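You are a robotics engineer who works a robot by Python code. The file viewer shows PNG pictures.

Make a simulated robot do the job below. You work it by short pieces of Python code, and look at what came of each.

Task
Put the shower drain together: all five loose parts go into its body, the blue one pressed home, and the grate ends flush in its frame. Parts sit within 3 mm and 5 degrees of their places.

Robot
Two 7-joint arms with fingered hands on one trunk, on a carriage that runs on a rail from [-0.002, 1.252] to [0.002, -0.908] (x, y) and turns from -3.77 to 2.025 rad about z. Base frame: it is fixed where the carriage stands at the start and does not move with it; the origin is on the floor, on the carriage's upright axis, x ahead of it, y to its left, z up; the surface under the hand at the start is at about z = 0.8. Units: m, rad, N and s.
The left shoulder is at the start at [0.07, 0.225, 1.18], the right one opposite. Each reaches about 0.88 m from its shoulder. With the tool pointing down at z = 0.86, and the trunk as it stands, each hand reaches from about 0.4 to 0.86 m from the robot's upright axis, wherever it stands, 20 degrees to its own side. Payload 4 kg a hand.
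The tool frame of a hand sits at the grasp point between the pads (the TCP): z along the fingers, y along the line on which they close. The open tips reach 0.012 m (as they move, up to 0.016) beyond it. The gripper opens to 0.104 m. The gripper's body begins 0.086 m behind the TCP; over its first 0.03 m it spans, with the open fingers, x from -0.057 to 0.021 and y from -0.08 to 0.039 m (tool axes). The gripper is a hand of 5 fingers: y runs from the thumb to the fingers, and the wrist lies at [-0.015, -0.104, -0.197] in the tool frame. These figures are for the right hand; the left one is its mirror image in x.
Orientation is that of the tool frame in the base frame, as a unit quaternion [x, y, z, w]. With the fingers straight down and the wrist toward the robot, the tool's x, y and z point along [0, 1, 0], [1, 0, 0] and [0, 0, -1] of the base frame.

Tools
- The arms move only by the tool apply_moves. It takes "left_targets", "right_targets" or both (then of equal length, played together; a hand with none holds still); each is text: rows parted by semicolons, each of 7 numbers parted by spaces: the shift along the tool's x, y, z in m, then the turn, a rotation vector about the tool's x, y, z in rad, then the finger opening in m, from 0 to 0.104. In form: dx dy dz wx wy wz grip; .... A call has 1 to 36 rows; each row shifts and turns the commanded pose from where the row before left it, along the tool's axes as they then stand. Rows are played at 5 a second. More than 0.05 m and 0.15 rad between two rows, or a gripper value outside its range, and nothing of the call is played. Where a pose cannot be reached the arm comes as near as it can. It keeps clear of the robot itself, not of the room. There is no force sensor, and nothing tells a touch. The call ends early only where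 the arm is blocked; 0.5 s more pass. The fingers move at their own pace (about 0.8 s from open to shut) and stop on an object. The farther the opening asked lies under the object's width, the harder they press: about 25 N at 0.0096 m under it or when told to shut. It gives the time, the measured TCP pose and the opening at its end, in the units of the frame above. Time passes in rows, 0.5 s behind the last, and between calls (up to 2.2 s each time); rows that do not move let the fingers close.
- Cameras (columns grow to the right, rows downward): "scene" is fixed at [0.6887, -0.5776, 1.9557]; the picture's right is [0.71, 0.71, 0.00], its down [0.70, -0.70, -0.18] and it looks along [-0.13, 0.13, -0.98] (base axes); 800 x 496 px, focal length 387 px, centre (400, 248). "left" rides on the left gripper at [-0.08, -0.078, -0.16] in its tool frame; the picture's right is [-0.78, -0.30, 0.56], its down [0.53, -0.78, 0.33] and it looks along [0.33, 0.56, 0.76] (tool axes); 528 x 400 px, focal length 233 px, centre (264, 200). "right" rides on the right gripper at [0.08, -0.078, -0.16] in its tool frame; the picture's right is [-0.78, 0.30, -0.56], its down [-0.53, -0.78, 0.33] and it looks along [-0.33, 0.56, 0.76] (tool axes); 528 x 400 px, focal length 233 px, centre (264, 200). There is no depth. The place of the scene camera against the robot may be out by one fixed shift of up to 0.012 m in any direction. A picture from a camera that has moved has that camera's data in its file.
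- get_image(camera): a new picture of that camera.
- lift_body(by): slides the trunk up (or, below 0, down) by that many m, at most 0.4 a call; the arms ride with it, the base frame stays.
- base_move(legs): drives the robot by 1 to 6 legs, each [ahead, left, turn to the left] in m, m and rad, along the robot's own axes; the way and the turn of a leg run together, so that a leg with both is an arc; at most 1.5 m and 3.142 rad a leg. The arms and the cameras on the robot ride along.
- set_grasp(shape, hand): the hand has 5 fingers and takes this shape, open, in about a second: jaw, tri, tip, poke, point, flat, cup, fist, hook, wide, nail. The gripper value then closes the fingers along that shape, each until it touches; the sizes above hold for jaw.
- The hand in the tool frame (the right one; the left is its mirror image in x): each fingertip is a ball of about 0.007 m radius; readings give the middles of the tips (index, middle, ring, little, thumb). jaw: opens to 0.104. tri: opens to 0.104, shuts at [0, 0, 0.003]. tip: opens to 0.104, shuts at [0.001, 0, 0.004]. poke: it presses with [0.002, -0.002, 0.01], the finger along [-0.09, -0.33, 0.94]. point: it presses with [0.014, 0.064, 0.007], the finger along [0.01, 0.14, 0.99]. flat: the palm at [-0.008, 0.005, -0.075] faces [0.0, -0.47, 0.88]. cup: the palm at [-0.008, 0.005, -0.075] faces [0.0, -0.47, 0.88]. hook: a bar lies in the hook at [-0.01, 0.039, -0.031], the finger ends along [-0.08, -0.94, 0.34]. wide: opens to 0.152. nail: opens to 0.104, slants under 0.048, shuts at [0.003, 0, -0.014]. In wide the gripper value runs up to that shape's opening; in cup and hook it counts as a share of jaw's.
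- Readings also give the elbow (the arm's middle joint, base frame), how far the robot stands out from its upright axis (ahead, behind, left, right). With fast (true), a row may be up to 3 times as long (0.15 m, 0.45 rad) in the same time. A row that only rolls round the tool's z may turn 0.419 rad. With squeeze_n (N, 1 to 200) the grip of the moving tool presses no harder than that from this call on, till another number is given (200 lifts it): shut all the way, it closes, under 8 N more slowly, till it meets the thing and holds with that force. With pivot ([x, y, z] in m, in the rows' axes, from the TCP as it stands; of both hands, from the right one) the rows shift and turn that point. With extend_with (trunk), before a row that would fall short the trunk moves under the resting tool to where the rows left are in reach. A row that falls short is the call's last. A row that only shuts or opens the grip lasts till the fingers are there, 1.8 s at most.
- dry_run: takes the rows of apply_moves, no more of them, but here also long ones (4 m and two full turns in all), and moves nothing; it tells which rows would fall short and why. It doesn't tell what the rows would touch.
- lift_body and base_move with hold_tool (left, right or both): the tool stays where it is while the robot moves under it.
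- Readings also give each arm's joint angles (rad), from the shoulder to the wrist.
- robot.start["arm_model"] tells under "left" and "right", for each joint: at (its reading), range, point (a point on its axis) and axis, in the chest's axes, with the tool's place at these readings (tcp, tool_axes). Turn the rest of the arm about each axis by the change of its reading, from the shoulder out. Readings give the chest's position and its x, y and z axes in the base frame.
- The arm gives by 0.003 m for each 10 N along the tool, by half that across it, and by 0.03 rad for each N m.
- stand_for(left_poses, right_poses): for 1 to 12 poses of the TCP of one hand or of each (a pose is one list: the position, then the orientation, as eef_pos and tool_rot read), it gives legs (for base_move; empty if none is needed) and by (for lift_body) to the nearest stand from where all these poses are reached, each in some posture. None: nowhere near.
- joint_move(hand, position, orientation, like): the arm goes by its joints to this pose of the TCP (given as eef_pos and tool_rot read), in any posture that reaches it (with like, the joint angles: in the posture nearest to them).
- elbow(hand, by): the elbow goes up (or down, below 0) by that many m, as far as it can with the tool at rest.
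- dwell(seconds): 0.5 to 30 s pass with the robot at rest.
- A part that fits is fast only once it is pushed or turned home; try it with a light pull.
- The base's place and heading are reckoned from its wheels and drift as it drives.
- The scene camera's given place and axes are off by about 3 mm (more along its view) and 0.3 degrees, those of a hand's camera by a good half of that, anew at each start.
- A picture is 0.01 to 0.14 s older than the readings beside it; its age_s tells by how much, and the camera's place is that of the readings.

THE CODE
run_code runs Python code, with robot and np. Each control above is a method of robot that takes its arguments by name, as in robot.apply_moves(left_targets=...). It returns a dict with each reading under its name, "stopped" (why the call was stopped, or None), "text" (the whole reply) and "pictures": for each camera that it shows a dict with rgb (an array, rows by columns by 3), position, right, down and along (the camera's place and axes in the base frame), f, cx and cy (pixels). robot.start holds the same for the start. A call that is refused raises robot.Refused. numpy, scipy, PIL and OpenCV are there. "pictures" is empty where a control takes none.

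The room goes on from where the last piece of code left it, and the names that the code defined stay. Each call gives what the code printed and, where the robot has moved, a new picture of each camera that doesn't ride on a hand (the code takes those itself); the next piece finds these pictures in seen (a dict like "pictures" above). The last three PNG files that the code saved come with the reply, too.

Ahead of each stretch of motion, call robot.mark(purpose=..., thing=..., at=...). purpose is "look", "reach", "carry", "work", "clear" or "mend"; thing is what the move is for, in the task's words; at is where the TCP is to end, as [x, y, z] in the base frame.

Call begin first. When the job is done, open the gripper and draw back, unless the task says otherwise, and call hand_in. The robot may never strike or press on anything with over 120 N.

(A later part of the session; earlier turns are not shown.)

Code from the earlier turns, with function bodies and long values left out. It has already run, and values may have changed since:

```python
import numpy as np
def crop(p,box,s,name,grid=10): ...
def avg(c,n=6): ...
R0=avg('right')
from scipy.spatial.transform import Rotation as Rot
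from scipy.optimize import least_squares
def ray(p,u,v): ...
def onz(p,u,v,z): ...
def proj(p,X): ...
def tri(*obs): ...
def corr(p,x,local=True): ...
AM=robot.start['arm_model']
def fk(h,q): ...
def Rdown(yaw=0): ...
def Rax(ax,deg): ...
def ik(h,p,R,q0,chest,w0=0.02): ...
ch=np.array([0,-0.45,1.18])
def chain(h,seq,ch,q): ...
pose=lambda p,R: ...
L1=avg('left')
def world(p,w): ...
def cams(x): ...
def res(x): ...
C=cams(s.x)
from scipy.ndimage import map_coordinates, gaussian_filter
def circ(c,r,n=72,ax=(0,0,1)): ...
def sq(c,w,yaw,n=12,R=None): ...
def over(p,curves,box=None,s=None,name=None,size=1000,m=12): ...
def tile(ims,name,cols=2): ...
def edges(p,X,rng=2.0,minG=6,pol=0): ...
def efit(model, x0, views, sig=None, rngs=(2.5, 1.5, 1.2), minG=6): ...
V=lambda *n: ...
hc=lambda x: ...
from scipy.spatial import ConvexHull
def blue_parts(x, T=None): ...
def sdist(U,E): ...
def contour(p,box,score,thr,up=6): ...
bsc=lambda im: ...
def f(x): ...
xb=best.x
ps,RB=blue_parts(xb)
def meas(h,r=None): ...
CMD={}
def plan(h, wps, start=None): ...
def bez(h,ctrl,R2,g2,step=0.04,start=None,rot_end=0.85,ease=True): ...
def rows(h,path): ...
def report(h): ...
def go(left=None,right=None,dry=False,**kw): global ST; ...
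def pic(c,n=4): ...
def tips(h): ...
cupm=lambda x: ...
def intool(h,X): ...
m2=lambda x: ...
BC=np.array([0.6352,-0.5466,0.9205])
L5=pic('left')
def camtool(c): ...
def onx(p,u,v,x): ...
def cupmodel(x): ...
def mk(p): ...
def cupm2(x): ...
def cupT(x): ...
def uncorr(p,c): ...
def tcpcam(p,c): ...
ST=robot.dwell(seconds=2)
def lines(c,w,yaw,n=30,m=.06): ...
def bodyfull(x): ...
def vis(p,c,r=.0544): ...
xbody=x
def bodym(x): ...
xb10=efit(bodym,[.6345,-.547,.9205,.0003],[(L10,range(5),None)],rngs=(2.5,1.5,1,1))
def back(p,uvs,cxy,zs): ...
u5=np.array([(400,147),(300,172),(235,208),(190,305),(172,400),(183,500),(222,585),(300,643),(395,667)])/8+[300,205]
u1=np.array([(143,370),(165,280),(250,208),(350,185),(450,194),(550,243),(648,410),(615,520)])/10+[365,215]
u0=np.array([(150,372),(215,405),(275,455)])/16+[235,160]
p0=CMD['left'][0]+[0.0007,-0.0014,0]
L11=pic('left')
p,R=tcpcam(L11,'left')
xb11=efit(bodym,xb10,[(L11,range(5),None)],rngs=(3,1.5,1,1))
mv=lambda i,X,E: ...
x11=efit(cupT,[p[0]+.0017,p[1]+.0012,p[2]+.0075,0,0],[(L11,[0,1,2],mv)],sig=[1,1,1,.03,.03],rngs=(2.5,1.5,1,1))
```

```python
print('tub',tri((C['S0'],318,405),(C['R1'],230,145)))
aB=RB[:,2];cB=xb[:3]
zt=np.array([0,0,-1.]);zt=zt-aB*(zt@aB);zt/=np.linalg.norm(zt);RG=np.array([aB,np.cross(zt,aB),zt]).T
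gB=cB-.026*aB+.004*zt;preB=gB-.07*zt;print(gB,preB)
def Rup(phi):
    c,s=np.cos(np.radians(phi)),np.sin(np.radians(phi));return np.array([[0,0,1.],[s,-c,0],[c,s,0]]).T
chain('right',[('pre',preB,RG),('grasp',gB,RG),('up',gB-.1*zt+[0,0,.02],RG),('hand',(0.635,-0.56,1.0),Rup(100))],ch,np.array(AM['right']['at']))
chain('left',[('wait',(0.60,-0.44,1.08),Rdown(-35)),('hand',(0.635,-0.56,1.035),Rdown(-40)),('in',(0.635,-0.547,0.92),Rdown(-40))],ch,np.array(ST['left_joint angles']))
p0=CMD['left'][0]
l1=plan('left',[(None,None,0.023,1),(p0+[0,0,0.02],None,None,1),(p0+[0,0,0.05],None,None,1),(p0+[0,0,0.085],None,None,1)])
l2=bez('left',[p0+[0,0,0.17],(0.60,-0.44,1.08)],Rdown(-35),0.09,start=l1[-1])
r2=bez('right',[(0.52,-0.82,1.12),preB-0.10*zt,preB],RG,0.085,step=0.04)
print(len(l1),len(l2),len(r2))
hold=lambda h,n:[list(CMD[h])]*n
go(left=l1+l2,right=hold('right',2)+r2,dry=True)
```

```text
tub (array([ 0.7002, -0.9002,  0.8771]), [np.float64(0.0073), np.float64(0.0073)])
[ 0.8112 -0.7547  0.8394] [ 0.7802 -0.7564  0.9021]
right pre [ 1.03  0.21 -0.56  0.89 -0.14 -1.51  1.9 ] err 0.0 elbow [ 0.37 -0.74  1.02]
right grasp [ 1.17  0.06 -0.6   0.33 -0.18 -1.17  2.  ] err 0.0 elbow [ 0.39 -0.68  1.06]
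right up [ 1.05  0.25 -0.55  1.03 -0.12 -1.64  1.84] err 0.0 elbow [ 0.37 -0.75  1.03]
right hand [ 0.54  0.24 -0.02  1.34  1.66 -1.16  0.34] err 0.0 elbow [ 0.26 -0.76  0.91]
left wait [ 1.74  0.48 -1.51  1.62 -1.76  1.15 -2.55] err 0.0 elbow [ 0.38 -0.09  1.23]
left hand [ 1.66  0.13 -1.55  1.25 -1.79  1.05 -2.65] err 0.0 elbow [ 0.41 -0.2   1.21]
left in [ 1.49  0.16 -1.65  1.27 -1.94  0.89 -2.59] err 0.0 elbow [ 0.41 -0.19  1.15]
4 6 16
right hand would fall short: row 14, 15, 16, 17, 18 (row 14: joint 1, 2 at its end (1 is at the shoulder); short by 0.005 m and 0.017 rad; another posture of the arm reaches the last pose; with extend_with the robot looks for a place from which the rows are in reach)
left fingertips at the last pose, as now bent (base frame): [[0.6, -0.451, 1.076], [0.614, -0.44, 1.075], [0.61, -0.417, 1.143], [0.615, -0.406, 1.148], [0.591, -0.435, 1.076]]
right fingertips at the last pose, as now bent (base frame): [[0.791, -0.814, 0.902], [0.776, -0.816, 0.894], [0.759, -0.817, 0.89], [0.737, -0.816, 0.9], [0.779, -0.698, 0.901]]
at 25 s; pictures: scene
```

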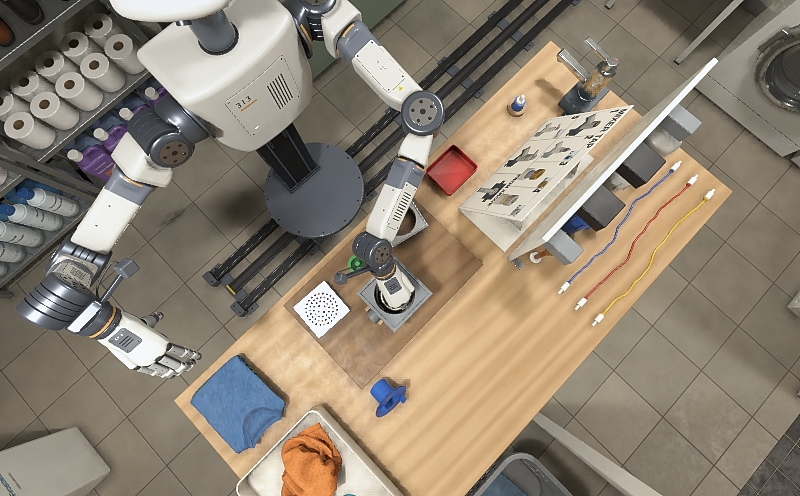

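```python
def dry(h,path):
    t=robot.dry_run(**{h+'_targets':rows(h,path)})['text'];return t.split('\n')[0]
for nm,ctrl,re in(('a',[(0.52,-0.86,1.0),preB-0.06*zt,preB],.85),('b',[(0.58,-0.93,1.05),preB-0.06*zt,preB],.85),('c',[(0.45,-0.75,1.05),preB-0.06*zt,preB],.85),('d',[(0.55,-0.9,1.0),preB-0.06*zt,preB],1.0),('e',[(0.45,-0.9,0.98),(0.62,-0.8,0.97),preB-0.04*zt,preB],.95),('f',[(0.52,-0.82,1.12),preB-0.10*zt,preB],1.0)):
    pth=bez('right',ctrl,RG,0.085,step=0.04,rot_end=re);pth+=plan('right',[(gB,None,None,3)],start=pth[-1])
    print(nm,len(pth),dry('right',pth))
```

```text
a 19 every row is in reach
b 19 every row is in reach
c 19 right hand would fall short: row 12, 13, 14, 15, 16, 17, 18, 19 (row 12: joint 1, 2 at its end (1 is at the shoulder); short by 0.003 m and 0.017 rad; another posture of the arm reaches the last pose; with extend_with the robot looks for a place from which the rows are in reach)
d 17 every row is in reach
e 18 every row is in reach
f 17 right hand would fall short: row 11, 12, 13, 14, 15, 16, 17 (row 11: joint 1, 2 at its end (1 is at the shoulder); short by 0.012 m and 0.035 rad; another posture of the arm reaches the last pose; with extend_with the robot looks for a place from which the rows are in reach)
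at 25 s; pictures: scene
```

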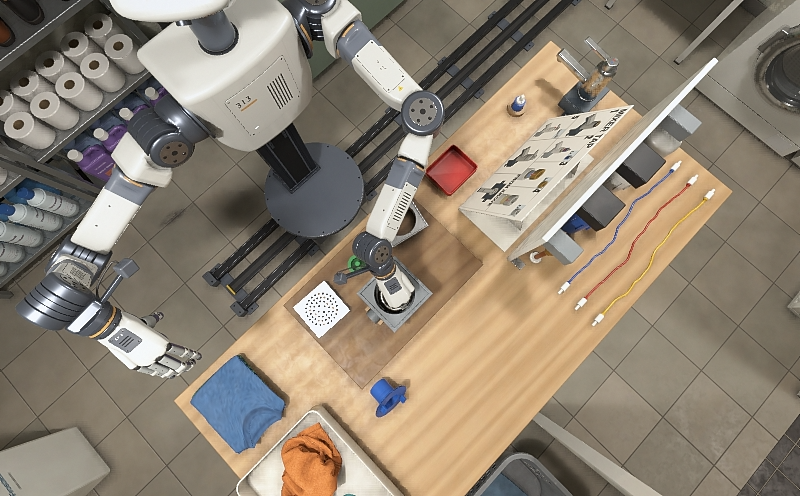

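```python
r2=bez('right',[(0.52,-0.86,1.0),preB-0.06*zt,preB],RG,0.085,step=0.04)
print(np.array([q[0] for q in r2]))
for phi,HP in((100,(0.635,-0.57,1.0)),(85,(0.635,-0.57,1.0)),(115,(0.635,-0.57,1.0))):
    pth=r2+[[gB,RG,.085],[gB-.06*zt,RG,.085]]
    ho=bez('right',[gB-.14*zt,(0.70,-0.68,1.01),HP],Rup(phi),None,start=pth[-1])
    print(phi,len(ho),dry('right',pth+ho[::2]+ho[-1:]))
```

```text
[[ 0.4069 -0.9261  1.1275]
 [ 0.4287 -0.9139  1.1066]
 [ 0.4519 -0.9015  1.0874]
 [ 0.476  -0.8889  1.0696]
 [ 0.5011 -0.8763  1.0531]
 [ 0.5268 -0.8636  1.0377]
 [ 0.5531 -0.8509  1.0233]
 [ 0.5799 -0.8383  1.0097]
 [ 0.607  -0.8258  0.9967]
 [ 0.6344 -0.8134  0.9842]
 [ 0.662  -0.8013  0.9719]
 [ 0.6897 -0.7894  0.9595]
 [ 0.7173 -0.778   0.9467]
 [ 0.7446 -0.7673  0.9325]
 [ 0.7703 -0.7586  0.9146]
 [ 0.7802 -0.7564  0.9021]]
100 20 every row is in reach
85 18 every row is in reach
115 22 every row is in reach
at 25 s; pictures: scene
```

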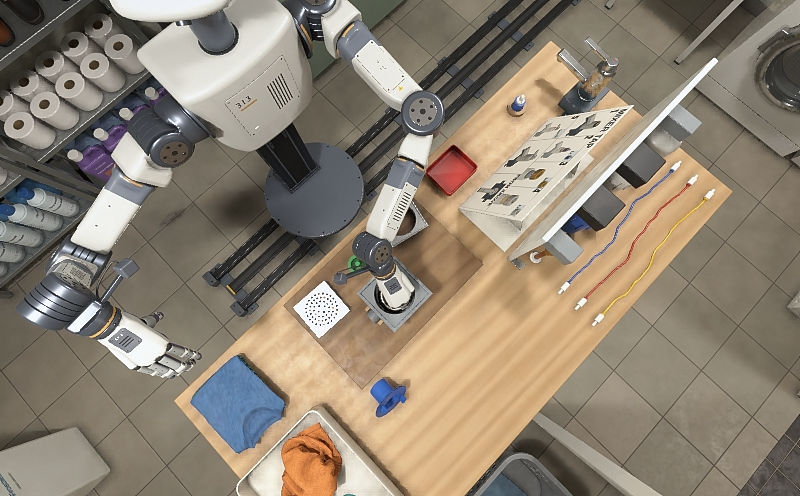

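```python
robot.mark(purpose="clear",thing="white trap cup",at=[0.60,-0.44,1.08])
go(left=l1+l2)
L12=pic('left');S12=pic('scene')
xs=efit(bodym,xb10,[(S12,range(5),None),(L12,range(5),None)],rngs=(2,1.5,1,1));print('body',xs)
mvs=lambda p:(lambda i,X,E:vis(p,xs[:3])(9,X,E))
x12=efit(cupT,[xs[0],xs[1],.876,0,0],[(L12,[0,1,2],mvs(L12)),(S12,[0,2],mvs(S12))],sig=[1,1,1,.05,.05],rngs=(2,1.5,1,1));print(x12,'cup-body',x12[:3]-xs[:3])
tile([over(p,cupT(x12)[:3]+bodym(xs),size=750) for p in(L12,S12)],'a.png')
```

```text
t 27.8 rows 10 stopped None chest [0.0001, -0.4504, 1.1793]
["left joints allow a turn about the tool's z of: [0.175, -2.443]"]
left pos [ 0.5968 -0.4401  1.0808] err mm [-3.2 -0.1  0.8] rot err deg [-0.15  0.05  0.28] grip 0.0913 q [1.728, 0.497, -1.491, 1.644, -1.778, 1.171, -2.524] elbow [0.38, -0.0832, 1.2291] 
  tips [[-0.0091, 0.0521, 0.0039], [0.0089, 0.0519, 0.0038], [0.0251, -0.007, -0.0553], [0.0375, -0.0079, -0.062], [0.0003, -0.0534, 0.0024]]
  n 474 med px 0.126
body [ 0.6367 -0.5464  0.9197 -0.0006]
  n 385 med px 0.242
[ 0.638  -0.5463  0.8744  0.0013 -0.0245] cup-body [ 0.0014  0.0001 -0.0453]
at 28 s; pictures: scene, a.png
```

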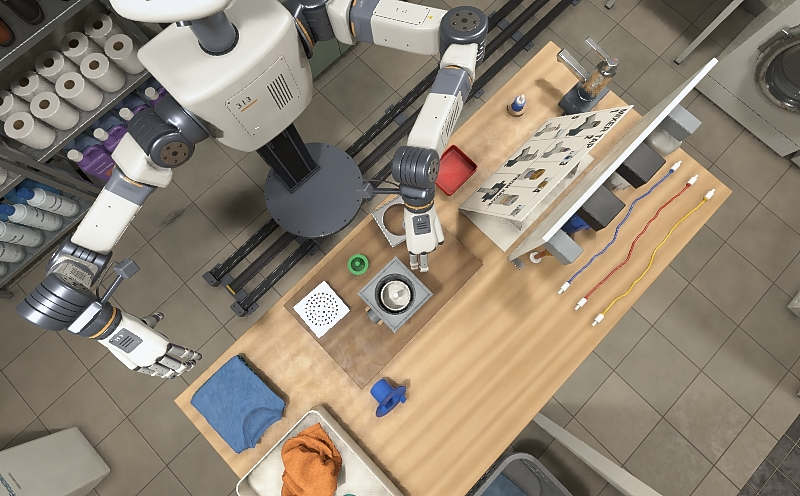

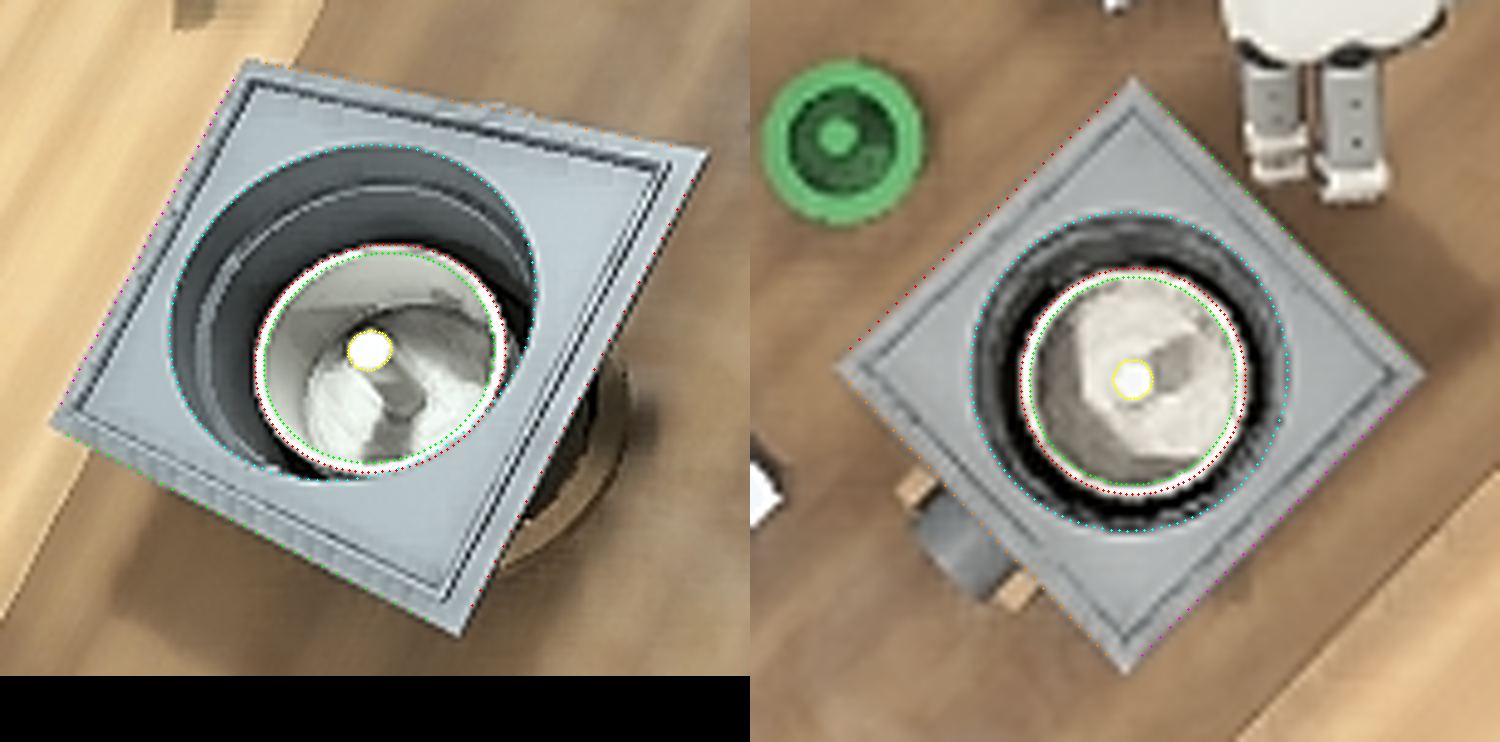

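```python
robot.mark(purpose="reach",thing="blue dip tube",at=gB.round(4).tolist())
go(right=r2)
R13=pic('right');S13=pic('scene');L13=pic('left')
ps,_=blue_parts(xb)
over(R13,ps+[tips('right')],name='a.png',m=30);crop(R13,(0,0,528,400),2,'r.png',50)
```

```text
t 31.4 rows 16 stopped None chest [-0.0001, -0.4502, 1.1794]
["right joints allow a turn about the tool's z of: [0.524, -1.745]"]
right pos [ 0.7798 -0.7557  0.9037] err mm [-0.4  0.7  1.6] rot err deg [ 0.08 -0.03  0.07] grip 0.0869 q [1.061, 0.22, -0.644, 0.871, -0.07, -1.508, 1.934] elbow [0.3686, -0.7404, 1.0303] 
  tips [[0.0061, 0.0491, 0.004], [-0.0107, 0.0493, 0.0044], [-0.0269, 0.0497, 0.0005], [-0.043, 0.05, -0.016], [-0.0002, -0.0498, 0.0028]]
at 31 s; pictures: scene, a.png, r.png
```

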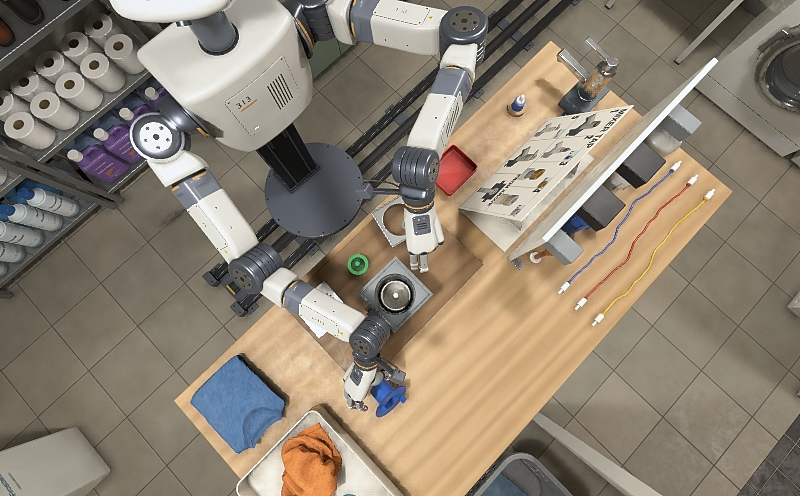

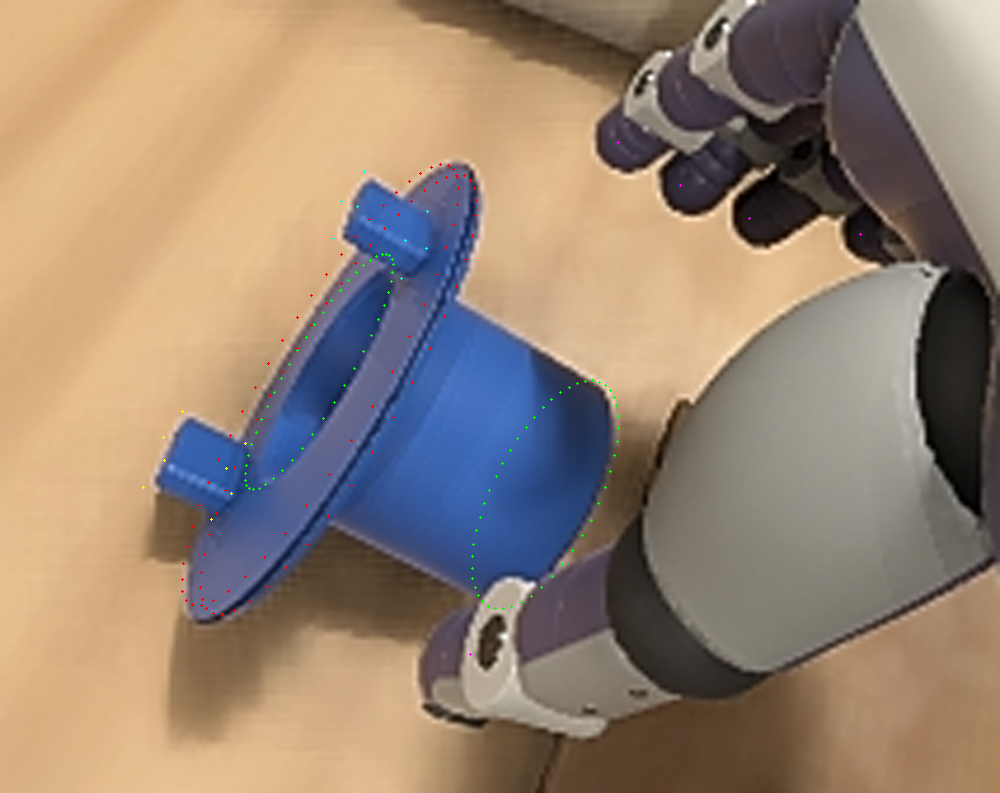

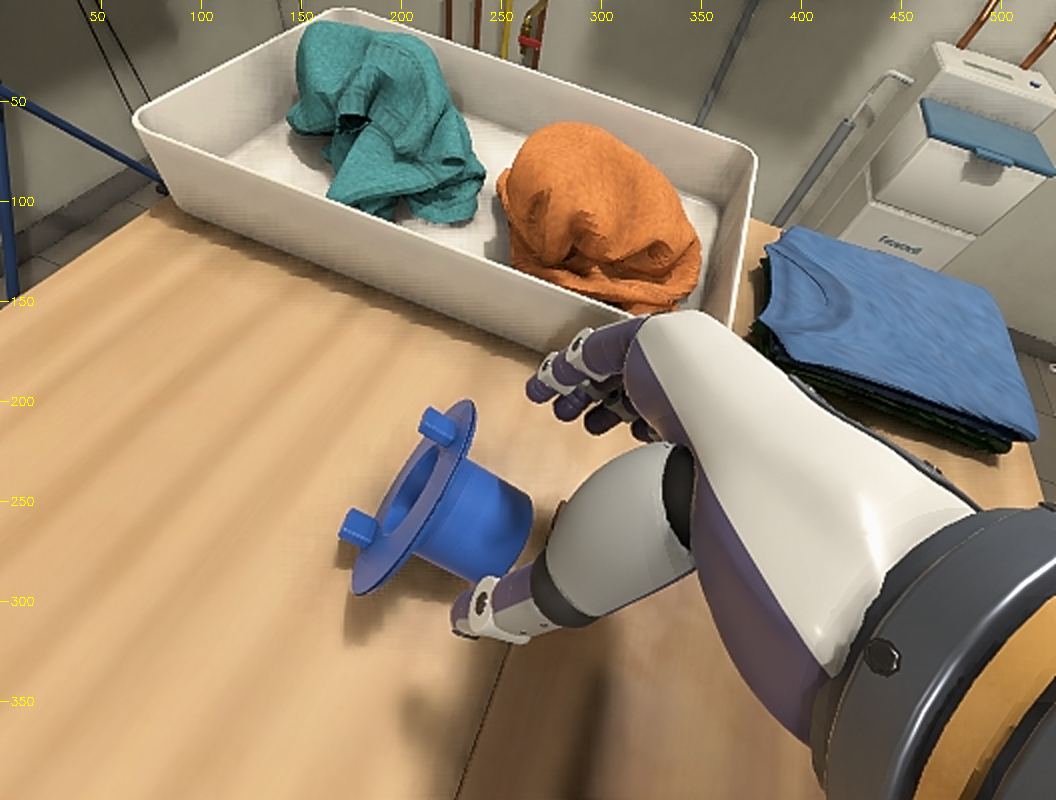

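```python
def silpts(p,parts,ds=1.5):
    Us=[proj(p,q) for q in parts];out=[];nr=[];idx=[]
    for i,U in enumerate(Us):
        h=ConvexHull(U);V_=U[np.r_[h.vertices,h.vertices[:1]]];L=np.r_[0,np.cumsum(np.linalg.norm(np.diff(V_,axis=0),axis=1))]
        t=np.arange(0,L[-1],ds);Q=np.c_[np.interp(t,L,V_[:,0]),np.interp(t,L,V_[:,1])]
        T=np.roll(Q,-1,0)-np.roll(Q,1,0);T/=np.linalg.norm(T,axis=1)[:,None];N=np.c_[T[:,1],-T[:,0]]
        ok=np.ones(len(Q),bool)
        for j,W in enumerate(Us):
            if j!=i:ok&=sdist(W,Q)>1.2
        out.append(Q[ok]);nr.append(N[ok]);idx+= [i]*ok.sum()
    return np.vstack(out),np.vstack(nr),np.array(idx)
def search(p,U,N,rng,minG=10):
    im=p['rgb'].astype(float);t=np.arange(-rng-.5,rng+.51,.125);Q=U[:,None]+N[:,None]*t[None,:,None]
    V_=np.stack([map_coordinates(im[...,k],[Q[...,1]-.5,Q[...,0]-.5],order=1,mode='nearest') for k in range(3)],-1)
    g=gaussian_filter(np.linalg.norm(V_[:,8:]-V_[:,:-8],axis=-1)/1.73,(0,2.));tt=t[4:-4];i=g.argmax(1)
    return U+N*tt[i][:,None],(g.max(1)>minG)&(i>0)&(i<len(tt)-1)
def sfit(model,x0,views,sig,rngs=(3,2,1.2,1),mask=None):
    x=np.array(x0,float);x0=x.copy();sig=np.array(sig,float)
    for rng in rngs:
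        D=[]
        for p in views:
            U,N,I=silpts(p,model(x));E,ok=search(p,U,N,rng)
            if mask is not None:ok&=mask(p,E,N)
            D.append((p,E[ok],I[ok]))
        def f(x):
            ps=model(x);return np.concatenate([sdist(proj(p,ps[i]),E[I==i])/.3 for p,E,I in D for i in range(len(ps)) if (I==i).any()]+[(x-x0)/sig*3])
        so=least_squares(f,x,loss='cauchy',x_scale=np.minimum(sig,.002),max_nfev=25);x=so.x
    print('  n',len(so.fun),'med px',round(np.median(np.abs(so.fun))*.3,3));return x
def isblue(p,E,N):
    Q=E-N*1.6;v=np.stack([map_coordinates(p['rgb'][...,k].astype(float),[Q[:,1]-.5,Q[:,0]-.5],order=1) for k in range(3)],-1);return v[:,2]>v[:,0]+8
xb2=sfit(lambda x:blue_parts(x)[0],[*xb[:6],.053,.003,.0265,.058,.036,.007,.015,.015],[R13,C['L1'],C['R1']],[1]*6+[.003]*8,mask=isblue);print(xb2,np.degrees(xb2[3:6]))
xb3=sfit(lambda x:blue_parts(np.r_[x,xb2[6:]])[0],xb2[:6],[R13],[1]*6,mask=isblue);print(xb3,np.degrees(xb3[3:6]))
ps,RB3=blue_parts(np.r_[xb3,xb2[6:]]);print([q[:,2].min() for q in ps])
over(R13,ps,name='a.png')
p,R=tcpcam(R13,'right');print('tcp cam',p,p-CMD['right'][0],'flange centre in tool',R.T@(xb3[:3]-p),'axis',R.T@RB3[:,2])
```

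```text
n 404 med px 0.136
[ 0.8308 -0.7532  0.8543  0.0454  0.4399  0.6182  0.0531  0.0036  0.0273  0.058   0.0377  0.0061  0.0164  0.0164] [ 2.6002 25.2064 35.4182]
  n 216 med px 0.123
[ 0.8308 -0.7531  0.8544  0.0465  0.44    0.6155] [ 2.6621 25.2077 35.2649]
[np.float64(0.8048746690402044), np.float64(0.8050405578386465), np.float64(0.8200378098787504), np.float64(0.8756904296177699)]
tcp cam [ 0.7797 -0.7569  0.9029] [-0.0005 -0.0005  0.0008] flange centre in tool [ 0.0243 -0.0009  0.0662] axis [0.9999 0.0057 0.0201]
at 31 s; pictures: a.png
```

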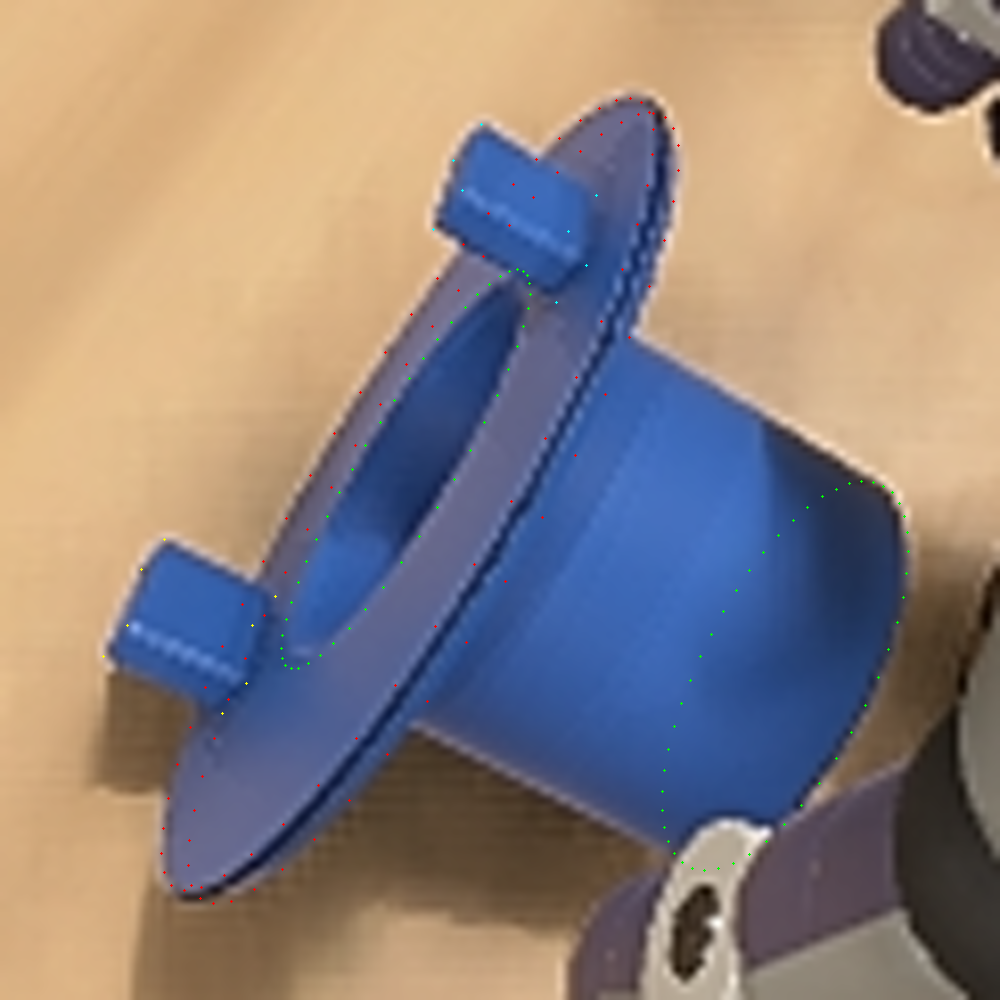

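```python
BD=xb2[6:].copy()
aB=RB3[:,2];cB=xb3[:3];zt=np.array([0,0,-1.]);zt=zt-aB*(zt@aB);zt/=np.linalg.norm(zt);RG=np.array([aB,np.cross(zt,aB),zt]).T
gB=cB-.026*aB+.002*zt-(p-CMD['right'][0]);print(gB)
go(right=plan('right',[(gB-.012*zt,RG,0.08,2),(gB,None,None,1),(None,None,0.0,1)]),squeeze_n=14)
R14=pic('right')
def blue_in(pc,x0,sig=[1]*6,rngs=(3,2,1.2,1)):
    x=sfit(lambda x:blue_parts(np.r_[x,BD])[0],x0,[pc],sig,mask=isblue,rngs=rngs);return x
x14=blue_in(R14,xb3);ps,R_=blue_parts(np.r_[x14,BD]);p,R=tcpcam(R14,'right');print(x14,'tcp',p-gB,'in tool',R.T@(x14[:3]-p),R.T@R_)
over(R14,ps+[tips('right')],name='a.png',m=25)
```

```text
[ 0.8086 -0.7537  0.8407]
t 34.1 rows 4 stopped None chest [-0.0, -0.4501, 1.1794]
["right joints allow a turn about the tool's z of: [0.0, -1.571]"]
right pos [ 0.8072 -0.7532  0.8394] err mm [-1.4  0.5 -1.3] rot err deg [ 0.12  0.14 -0.05] grip 0.0513 q [1.232, 0.019, -0.663, 0.209, -0.115, -1.131, 2.012] elbow [0.3933, -0.6738, 1.0792] 
  tips [[0.0058, 0.0301, 0.0044], [-0.011, 0.0311, 0.0045], [-0.0271, 0.0309, 0.0002], [-0.0434, 0.0193, -0.0121], [0.001, -0.0381, 0.0031]]
  n 173 med px 0.144
[ 0.8323 -0.7504  0.8513  0.0122  0.4176  0.5136] tcp [-0.0011 -0.0001 -0.0002] in tool [ 0.0271 -0.0023  0.0008] [[-0.0032  0.0342  0.9995]
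 [-0.4782 -0.8778  0.0286]
 [ 0.8782 -0.4778  0.0193]]
at 34 s; pictures: scene, a.png
```

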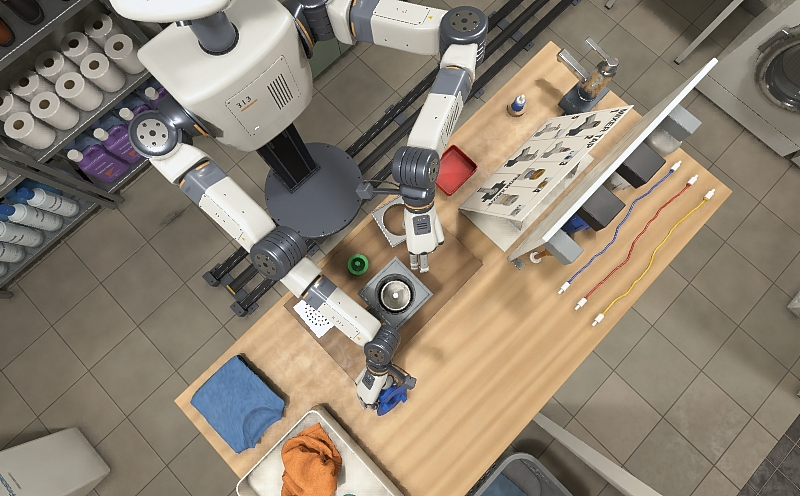

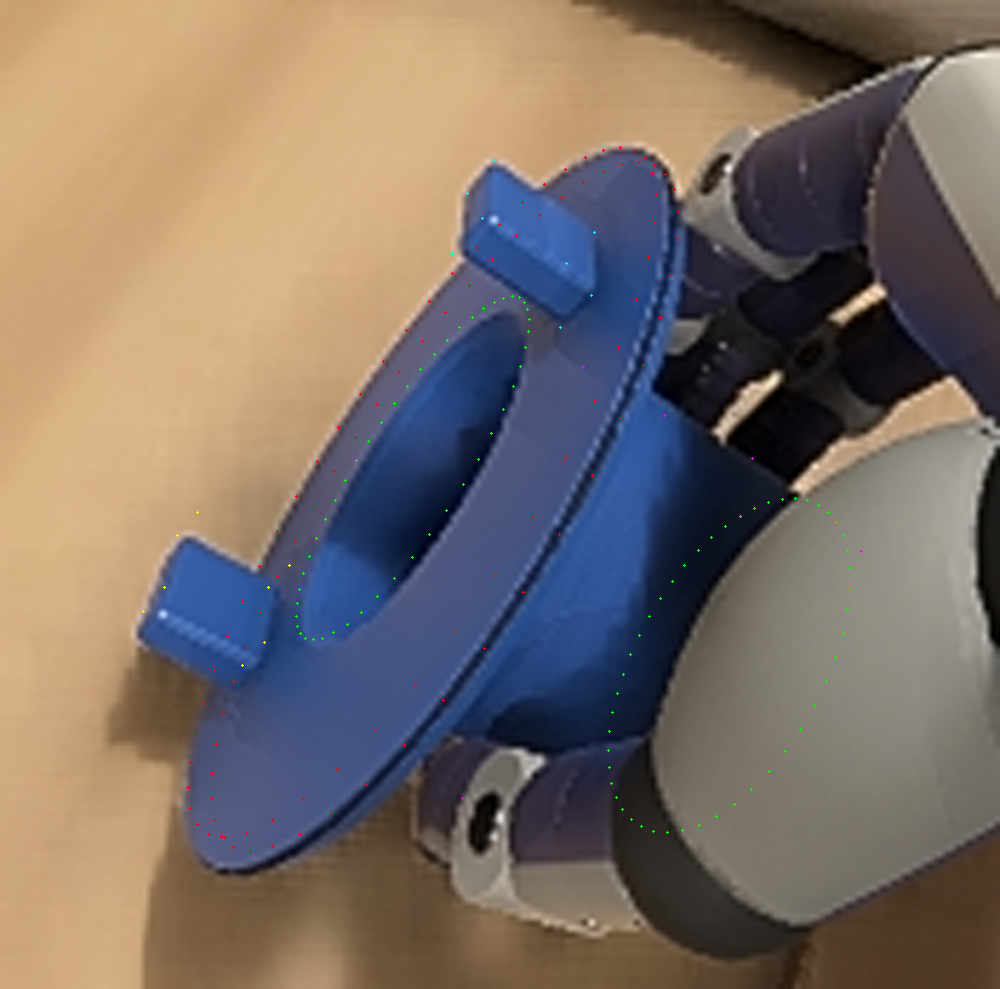

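```python
robot.mark(purpose="carry",thing="blue dip tube",at=[0.635,-0.57,1.0])
x14=blue_in(R14,x14+[0,.003,0,0,0,.05],rngs=(5,4,3,2,1.2,1));ps,R_=blue_parts(np.r_[x14,BD]);p,R=tcpcam(R14,'right');cT=R.T@(x14[:3]-p);RT=R.T@R_;print(cT,RT)
def eul(Rm):
    e=Rot.from_matrix(Rm).as_euler('zyz');return np.array([e[2],np.pi/2-e[1],e[0]])
go(right=plan('right',[(gB-.008*zt+[0,0,.004],None,None,1),(gB-.03*zt+[0,0,.012],None,None,2)]))
R15=pic('right');p,R=tcpcam(R15,'right')
x15=blue_in(R15,np.r_[p+R@cT,eul(R@RT)],rngs=(4,3,2,1.2,1));ps2,R_=blue_parts(np.r_[x15,BD]);print(R.T@(x15[:3]-p),R.T@R_)
tile([over(R14,ps,size=700),over(R15,ps2,size=700)],'a.png')
```

```text
n 199 med px 0.13
[ 0.0278 -0.0056 -0.0033] [[-0.0034  0.0199  0.9999]
 [-0.5281 -0.849   0.0152]
 [ 0.8492 -0.5279  0.0135]]
t 35.3 rows 3 stopped None chest [-0.0, -0.4502, 1.1794]
["right joints allow a turn about the tool's z of: [0.175, -1.745]"]
right pos [ 0.7963 -0.7553  0.8794] err mm [ 0.4 -1.  -0.5] rot err deg [ 0.12  0.14 -0.05] grip 0.0462 q [1.126, 0.141, -0.635, 0.625, -0.098, -1.384, 1.943] elbow [0.3803, -0.7138, 1.0501] 
  tips [[0.006, 0.0292, 0.0044], [-0.0112, 0.0296, 0.0039], [-0.0277, 0.0294, 0.0001], [-0.043, 0.026, -0.0115], [0.0007, -0.0336, 0.0037]]
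  n 187 med px 0.122
[ 0.0281 -0.0043 -0.0044] [[ 0.0013  0.0279  0.9997]
 [-0.5273 -0.8494  0.0244]
 [ 0.8497 -0.5271  0.0137]]
at 35 s; pictures: scene, a.png
```

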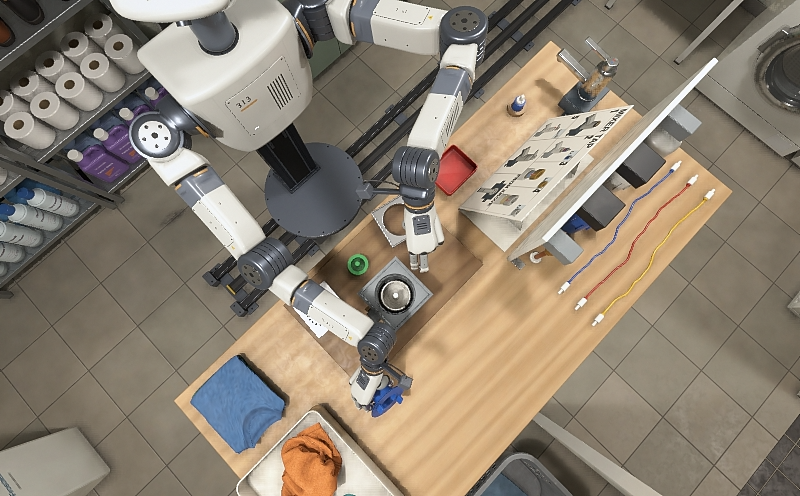

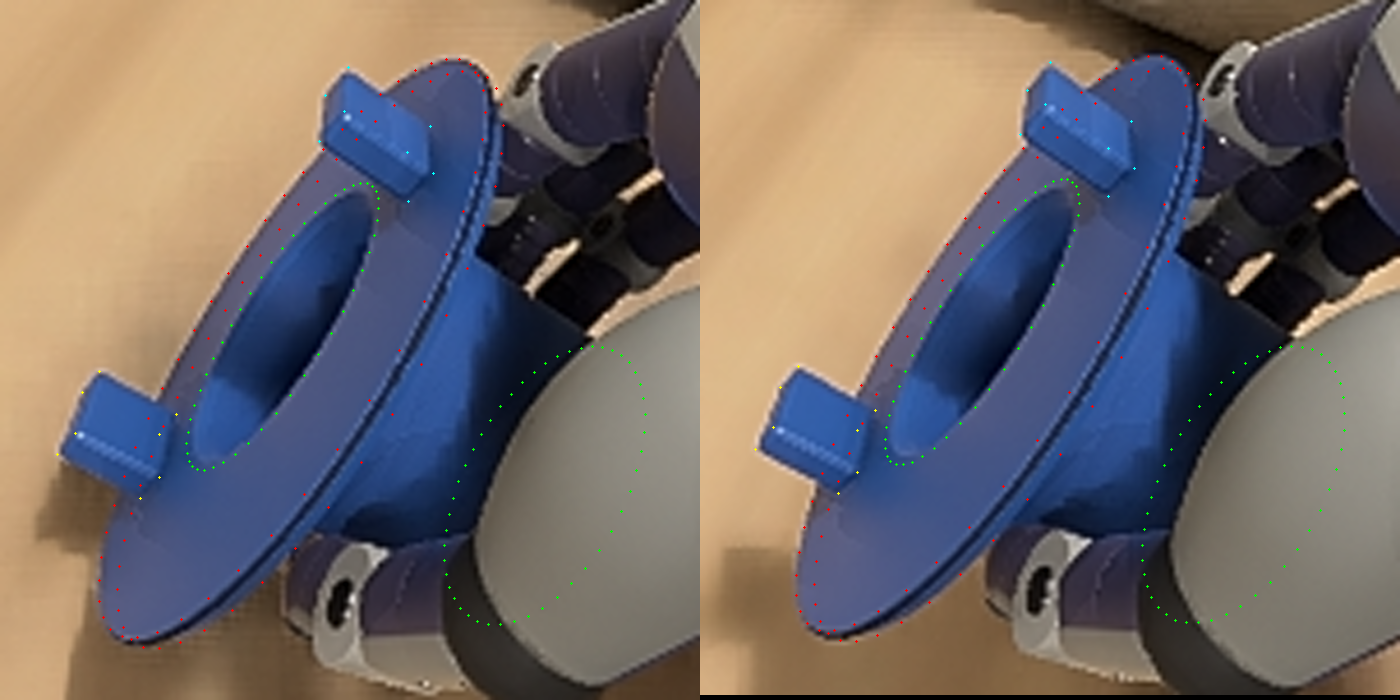

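```python
cT=R.T@(x15[:3]-p);RT=R.T@R_
Rpart=Rax([0,0,1],135)
RH=Rpart@RT.T;cH=np.array([0.636,-0.562,1.028]);pH=cH-RH@cT;print(RH,pH)
p0=CMD['right'][0]
ho=bez('right',[p0+[-0.03,0,0.09],(0.70,-0.68,1.02),pH],RH,None,step=0.035,rot_end=0.92)
box=np.array([[x,y,z] for x in(-.058,.024) for y in(-.06,.06) for z in(-.129,0.01)])
wr=np.array([-.015,-.104,-.197])
q=np.array(ST['right_joint angles'])
for pp,RR,g in ho:
    Bx=box@RR.T+pp;q,e,er=ik('right',pp,RR,q,ch);print(pp,'low',Bx[Bx[:,2].argmin()].round(3),'wrist',(RR@wr+pp).round(3),'elb',(fk('right',q)[2][3]+ch).round(2),q.round(2))
print(dry('right',ho))
```

```text
[[-0.0206  0.9734 -0.2281]
 [-0.0188  0.2278  0.9735]
 [ 0.9997  0.0244  0.0137]] [ 0.6398 -0.5562  1.    ]
[ 0.793  -0.7541  0.888 ] low [ 0.751 -0.817  0.851] wrist [ 0.682 -0.665  1.06 ] elb [ 0.37 -0.74  1.03] [ 1.06  0.21 -0.61  0.8  -0.06 -1.42  1.91]
[ 0.7865 -0.7524  0.904 ] low [ 0.753 -0.817  0.862] wrist [ 0.66  -0.685  1.075] elb [ 0.35 -0.76  1.01] [ 0.99  0.29 -0.57  0.99  0.02 -1.41  1.84]
[ 0.7792 -0.7489  0.9193] low [ 0.754 -0.813  0.871] wrist [ 0.639 -0.704  1.088] elb [ 0.34 -0.78  1.  ] [ 0.94  0.35 -0.52  1.14  0.11 -1.39  1.77]
[ 0.771  -0.7436  0.9336] low [ 0.754 -0.807  0.881] wrist [ 0.62  -0.723  1.097] elb [ 0.33 -0.8   0.99] [ 0.89  0.41 -0.47  1.25  0.2  -1.35  1.71]
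[ 0.7622 -0.7365  0.9468] low [ 0.754 -0.798  0.89 ] wrist [ 0.603 -0.74   1.103] elb [ 0.31 -0.81  0.99] [ 0.84  0.45 -0.43  1.34  0.31 -1.3   1.65]
[ 0.7528 -0.7279  0.9586] low [ 0.753 -0.786  0.898] wrist [ 0.588 -0.756  1.106] elb [ 0.3  -0.83  0.98] [ 0.8   0.48 -0.38  1.41  0.42 -1.24  1.59]
[ 0.7432 -0.7179  0.9689] low [ 0.751 -0.771  0.905] wrist [ 0.575 -0.77   1.106] elb [ 0.29 -0.83  0.97] [ 0.76  0.51 -0.34  1.46  0.54 -1.19  1.51]
[ 0.7334 -0.7067  0.9778] low [ 0.749 -0.755  0.911] wrist [ 0.565 -0.783  1.103] elb [ 0.28 -0.84  0.97] [ 0.72  0.53 -0.3   1.49  0.66 -1.13  1.43]
[ 0.7235 -0.6946  0.9853] low [ 0.747 -0.737  0.917] wrist [ 0.557 -0.794  1.097] elb [ 0.27 -0.84  0.96] [ 0.68  0.54 -0.26  1.51  0.79 -1.07  1.33]
[ 0.7137 -0.6816  0.9914] low [ 0.744 -0.717  0.922] wrist [ 0.553 -0.803  1.088] elb [ 0.26 -0.85  0.96] [ 0.65  0.54 -0.23  1.51  0.93 -1.02  1.22]
[ 0.7041 -0.6681  0.9962] low [ 0.741 -0.696  0.926] wrist [ 0.551 -0.809  1.077] elb [ 0.26 -0.84  0.95] [ 0.62  0.53 -0.2   1.5   1.07 -0.98  1.09]
[ 0.6946 -0.654   0.9998] low [ 0.737 -0.674  0.93 ] wrist [ 0.553 -0.814  1.065] elb [ 0.26 -0.84  0.94] [ 0.6   0.5  -0.17  1.48  1.22 -0.97  0.94]
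[ 0.6854 -0.6395  1.0023] low [ 0.733 -0.651  0.934] wrist [ 0.556 -0.815  1.05 ] elb [ 0.26 -0.83  0.94] [ 0.59  0.47 -0.13  1.44  1.35 -0.99  0.78]
[ 0.6765 -0.6247  1.0038] low [ 0.728 -0.628  0.937] wrist [ 0.563 -0.814  1.035] elb [ 0.26 -0.81  0.93] [ 0.59  0.42 -0.1   1.39  1.48 -1.02  0.63]
[ 0.6678 -0.6097  1.0044] low [ 0.722 -0.604  0.94 ] wrist [ 0.571 -0.811  1.018] elb [ 0.26 -0.8   0.93] [ 0.59  0.37 -0.08  1.33  1.58 -1.08  0.49]
[ 0.6594 -0.5945  1.0041] low [ 0.716 -0.58   0.944] wrist [ 0.582 -0.804  1.001] elb [ 0.27 -0.78  0.93] [ 0.61  0.32 -0.05  1.26  1.68 -1.15  0.36]
[ 0.6513 -0.5792  1.003 ] low [ 0.623 -0.717  0.942] wrist [ 0.594 -0.794  0.984] elb [ 0.28 -0.77  0.93] [ 0.63  0.28 -0.04  1.17  1.76 -1.23  0.23]
[ 0.6435 -0.5639  1.0012] low [ 0.616 -0.702  0.94 ] wrist [ 0.588 -0.779  0.981] elb [ 0.27 -0.76  0.92] [ 0.6   0.26 -0.05  1.22  1.75 -1.2   0.25]
[ 0.6398 -0.5562  1.    ] low [ 0.612 -0.694  0.939] wrist [ 0.584 -0.771  0.98 ] elb [ 0.27 -0.76  0.92] [ 0.59  0.25 -0.06  1.25  1.74 -1.19  0.26]
every row is in reach
at 35 s; pictures: scene
```

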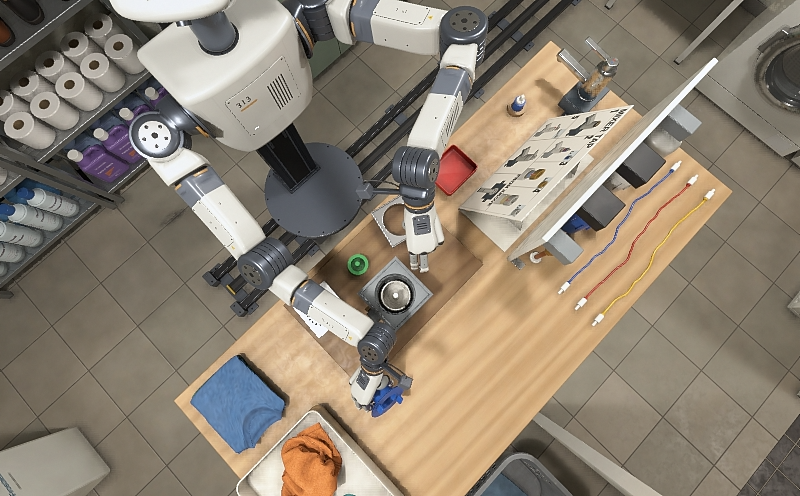

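```python
go(right=ho)
R16=pic('right');L16=pic('left');S16=pic('scene');p,R=tcpcam(R16,'right')
x16=blue_in(R16,np.r_[p+R@cT,eul(R@RT)],rngs=(4,3,2,1.2,1));ps,R_=blue_parts(np.r_[x16,BD]);print(x16[:3],R_,'\n in tool',R.T@(x16[:3]-p))
tile([over(R16,ps,size=700,m=25),over(L16,ps,size=700,m=25)],'a.png');crop(L16,(0,0,528,400),2,'l.png',50)
```

```text
t 39.5 rows 19 stopped None chest [-0.0008, -0.4484, 1.1807]
["right joints allow a turn about the tool's z of: [1.92, -1.047]"]
right pos [ 0.6412 -0.5587  0.9994] err mm [ 1.4 -2.5 -0.6] rot err deg [ 0.02  0.1  -0.03] grip 0.0461 q [0.607, 0.283, -0.127, 1.222, 1.808, -1.154, 0.237] elbow [0.2695, -0.7687, 0.9217] 
  tips [[0.006, 0.0292, 0.0044], [-0.0111, 0.0288, 0.0039], [-0.0277, 0.0294, 0.0001], [-0.043, 0.026, -0.0115], [-0.0007, -0.0342, 0.0029]]
  n 177 med px 0.159
[ 0.6385 -0.5654  1.028 ] [[-0.7111 -0.7031 -0.0045]
 [ 0.7031 -0.7111 -0.0109]
 [ 0.0044 -0.0109  0.9999]] 
 in tool [ 0.0272 -0.0046 -0.0044]
at 39 s; pictures: scene, a.png, l.png
```

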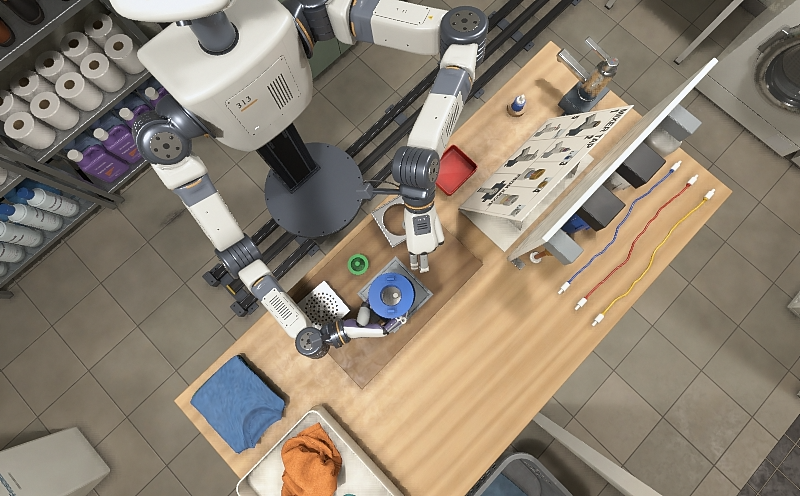

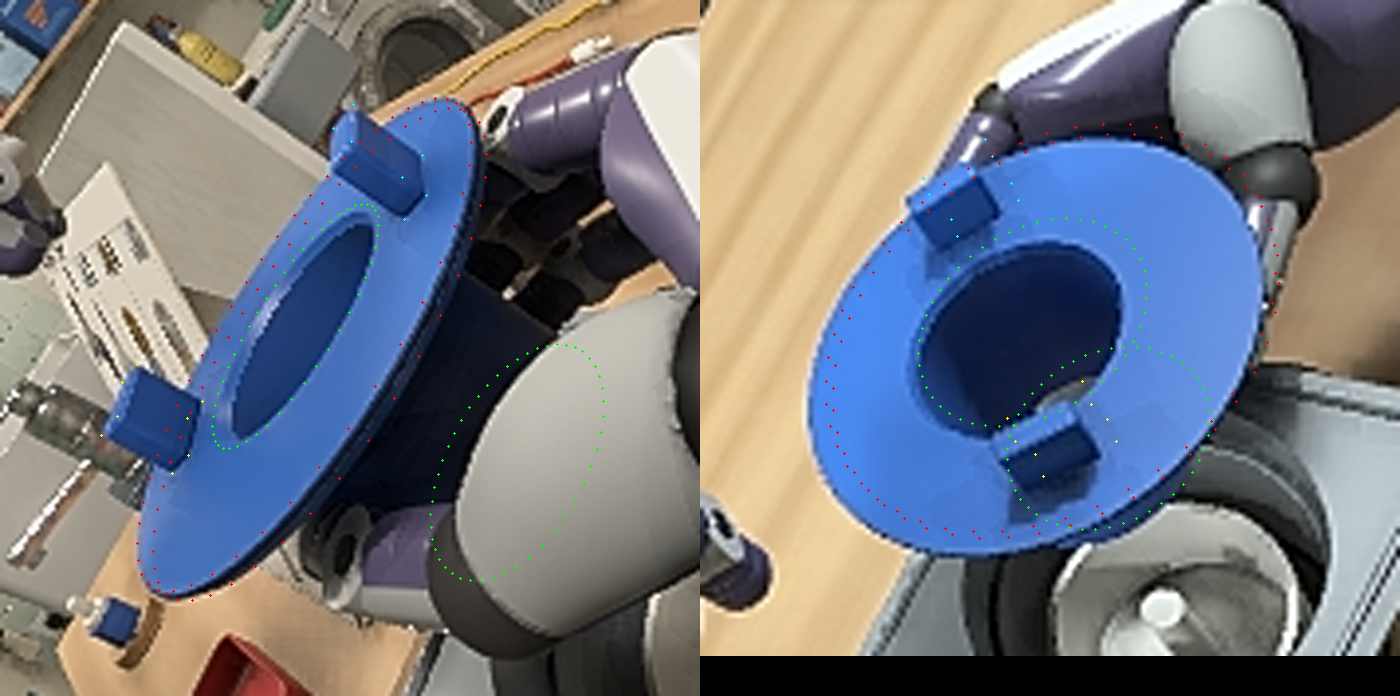

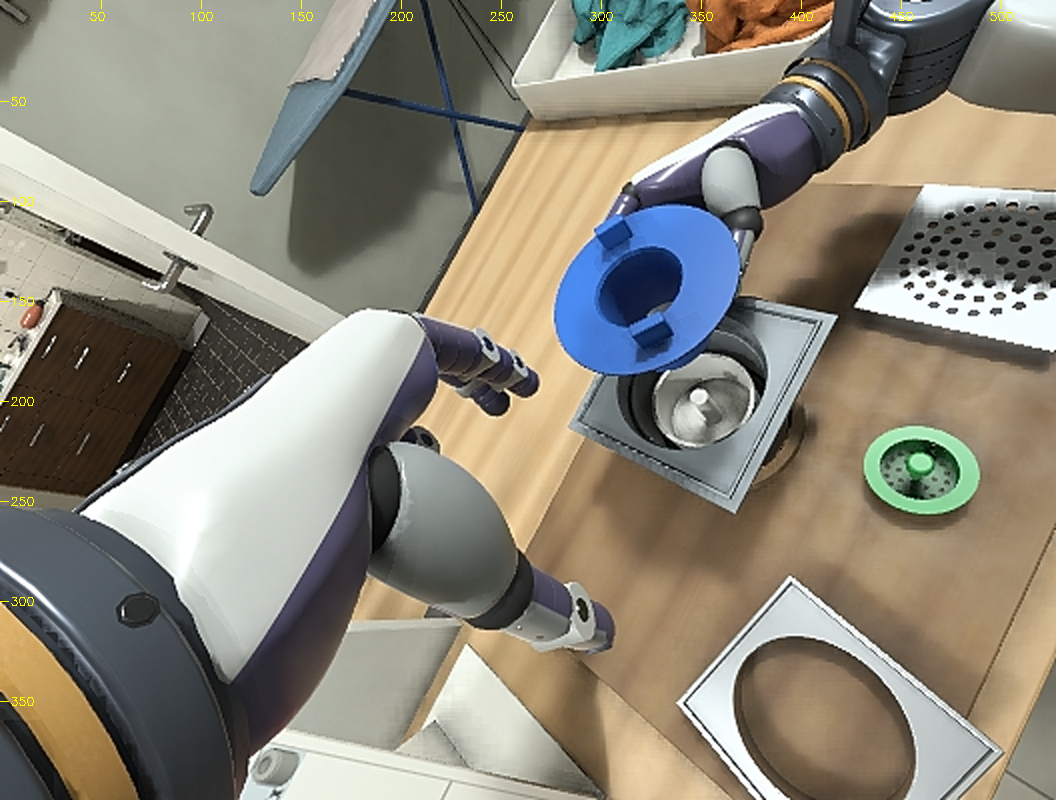

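```python
def blue_parts2(x):
    # x: centre, tilt rotvec x,y, yaw
    T=Rot.from_rotvec([x[3],x[4],0]).as_matrix()@Rot.from_rotvec([0,0,x[5]]).as_matrix()
    return blue_parts(np.r_[x[:3],0,0,0,BD],T)[0]
def blue_up(pcs,x0,sig=[1,1,1,.05,.05,1],rngs=(4,3,2,1.2,1)):
    return sfit(blue_parts2,x0,pcs,sig,mask=isblue,rngs=rngs)
def bluecurves(x):
    T=Rot.from_rotvec([x[3],x[4],0]).as_matrix()@Rot.from_rotvec([0,0,x[5]]).as_matrix();a=T[:,2];c=x[:3]
    Rf,tf,rt,L,tr,tt,tw,th=BD
    out=[circ(c,Rf,140,a),circ(c,RIN,80,a)]
    for sg in(1,-1):
        k=np.array([[sg*tr+i*tt/2,j*tw/2,th] for i,j in((1,1),(1,-1),(-1,-1),(-1,1),(1,1))])
        for i in range(4): out.append((k[i]+np.outer(np.linspace(.15,.85,8 if i%2==0 else 3),k[i+1]-k[i]))@T.T+c)
    return out
RIN=.024
xl=blue_up([L16],[.640,-.562,1.028,0.011,-.0045,np.radians(135)],sig=[1,1,1,.01,.01,.05]);print(xl,np.degrees(xl[5]))
xl=efit(bluecurves,xl,[(L16,range(10),None)],sig=[1,1,1,.02,.02,1],rngs=(1.5,1.2,1));print(xl,np.degrees(xl[5]))
over(L16,bluecurves(xl),name='a.png')
xs_=efit(bluecurves,xl,[(S16,[0],None)],sig=[1,1,.0001,.001,.001,.001],rngs=(1.5,1.2,1));print('scene',xs_)
```

```text
n 170 med px 0.16
[ 0.6383 -0.5592  1.0319  0.0263  0.0113  2.3763] 136.15029394362924
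  n 191 med px 0.134
[ 0.6366 -0.5579  1.033   0.0188  0.0047  2.3786] 136.2851530584123
  n 136 med px 0.25
scene [ 0.6383 -0.5595  1.033   0.0188  0.0047  2.3786]
at 39 s; pictures: a.png
```

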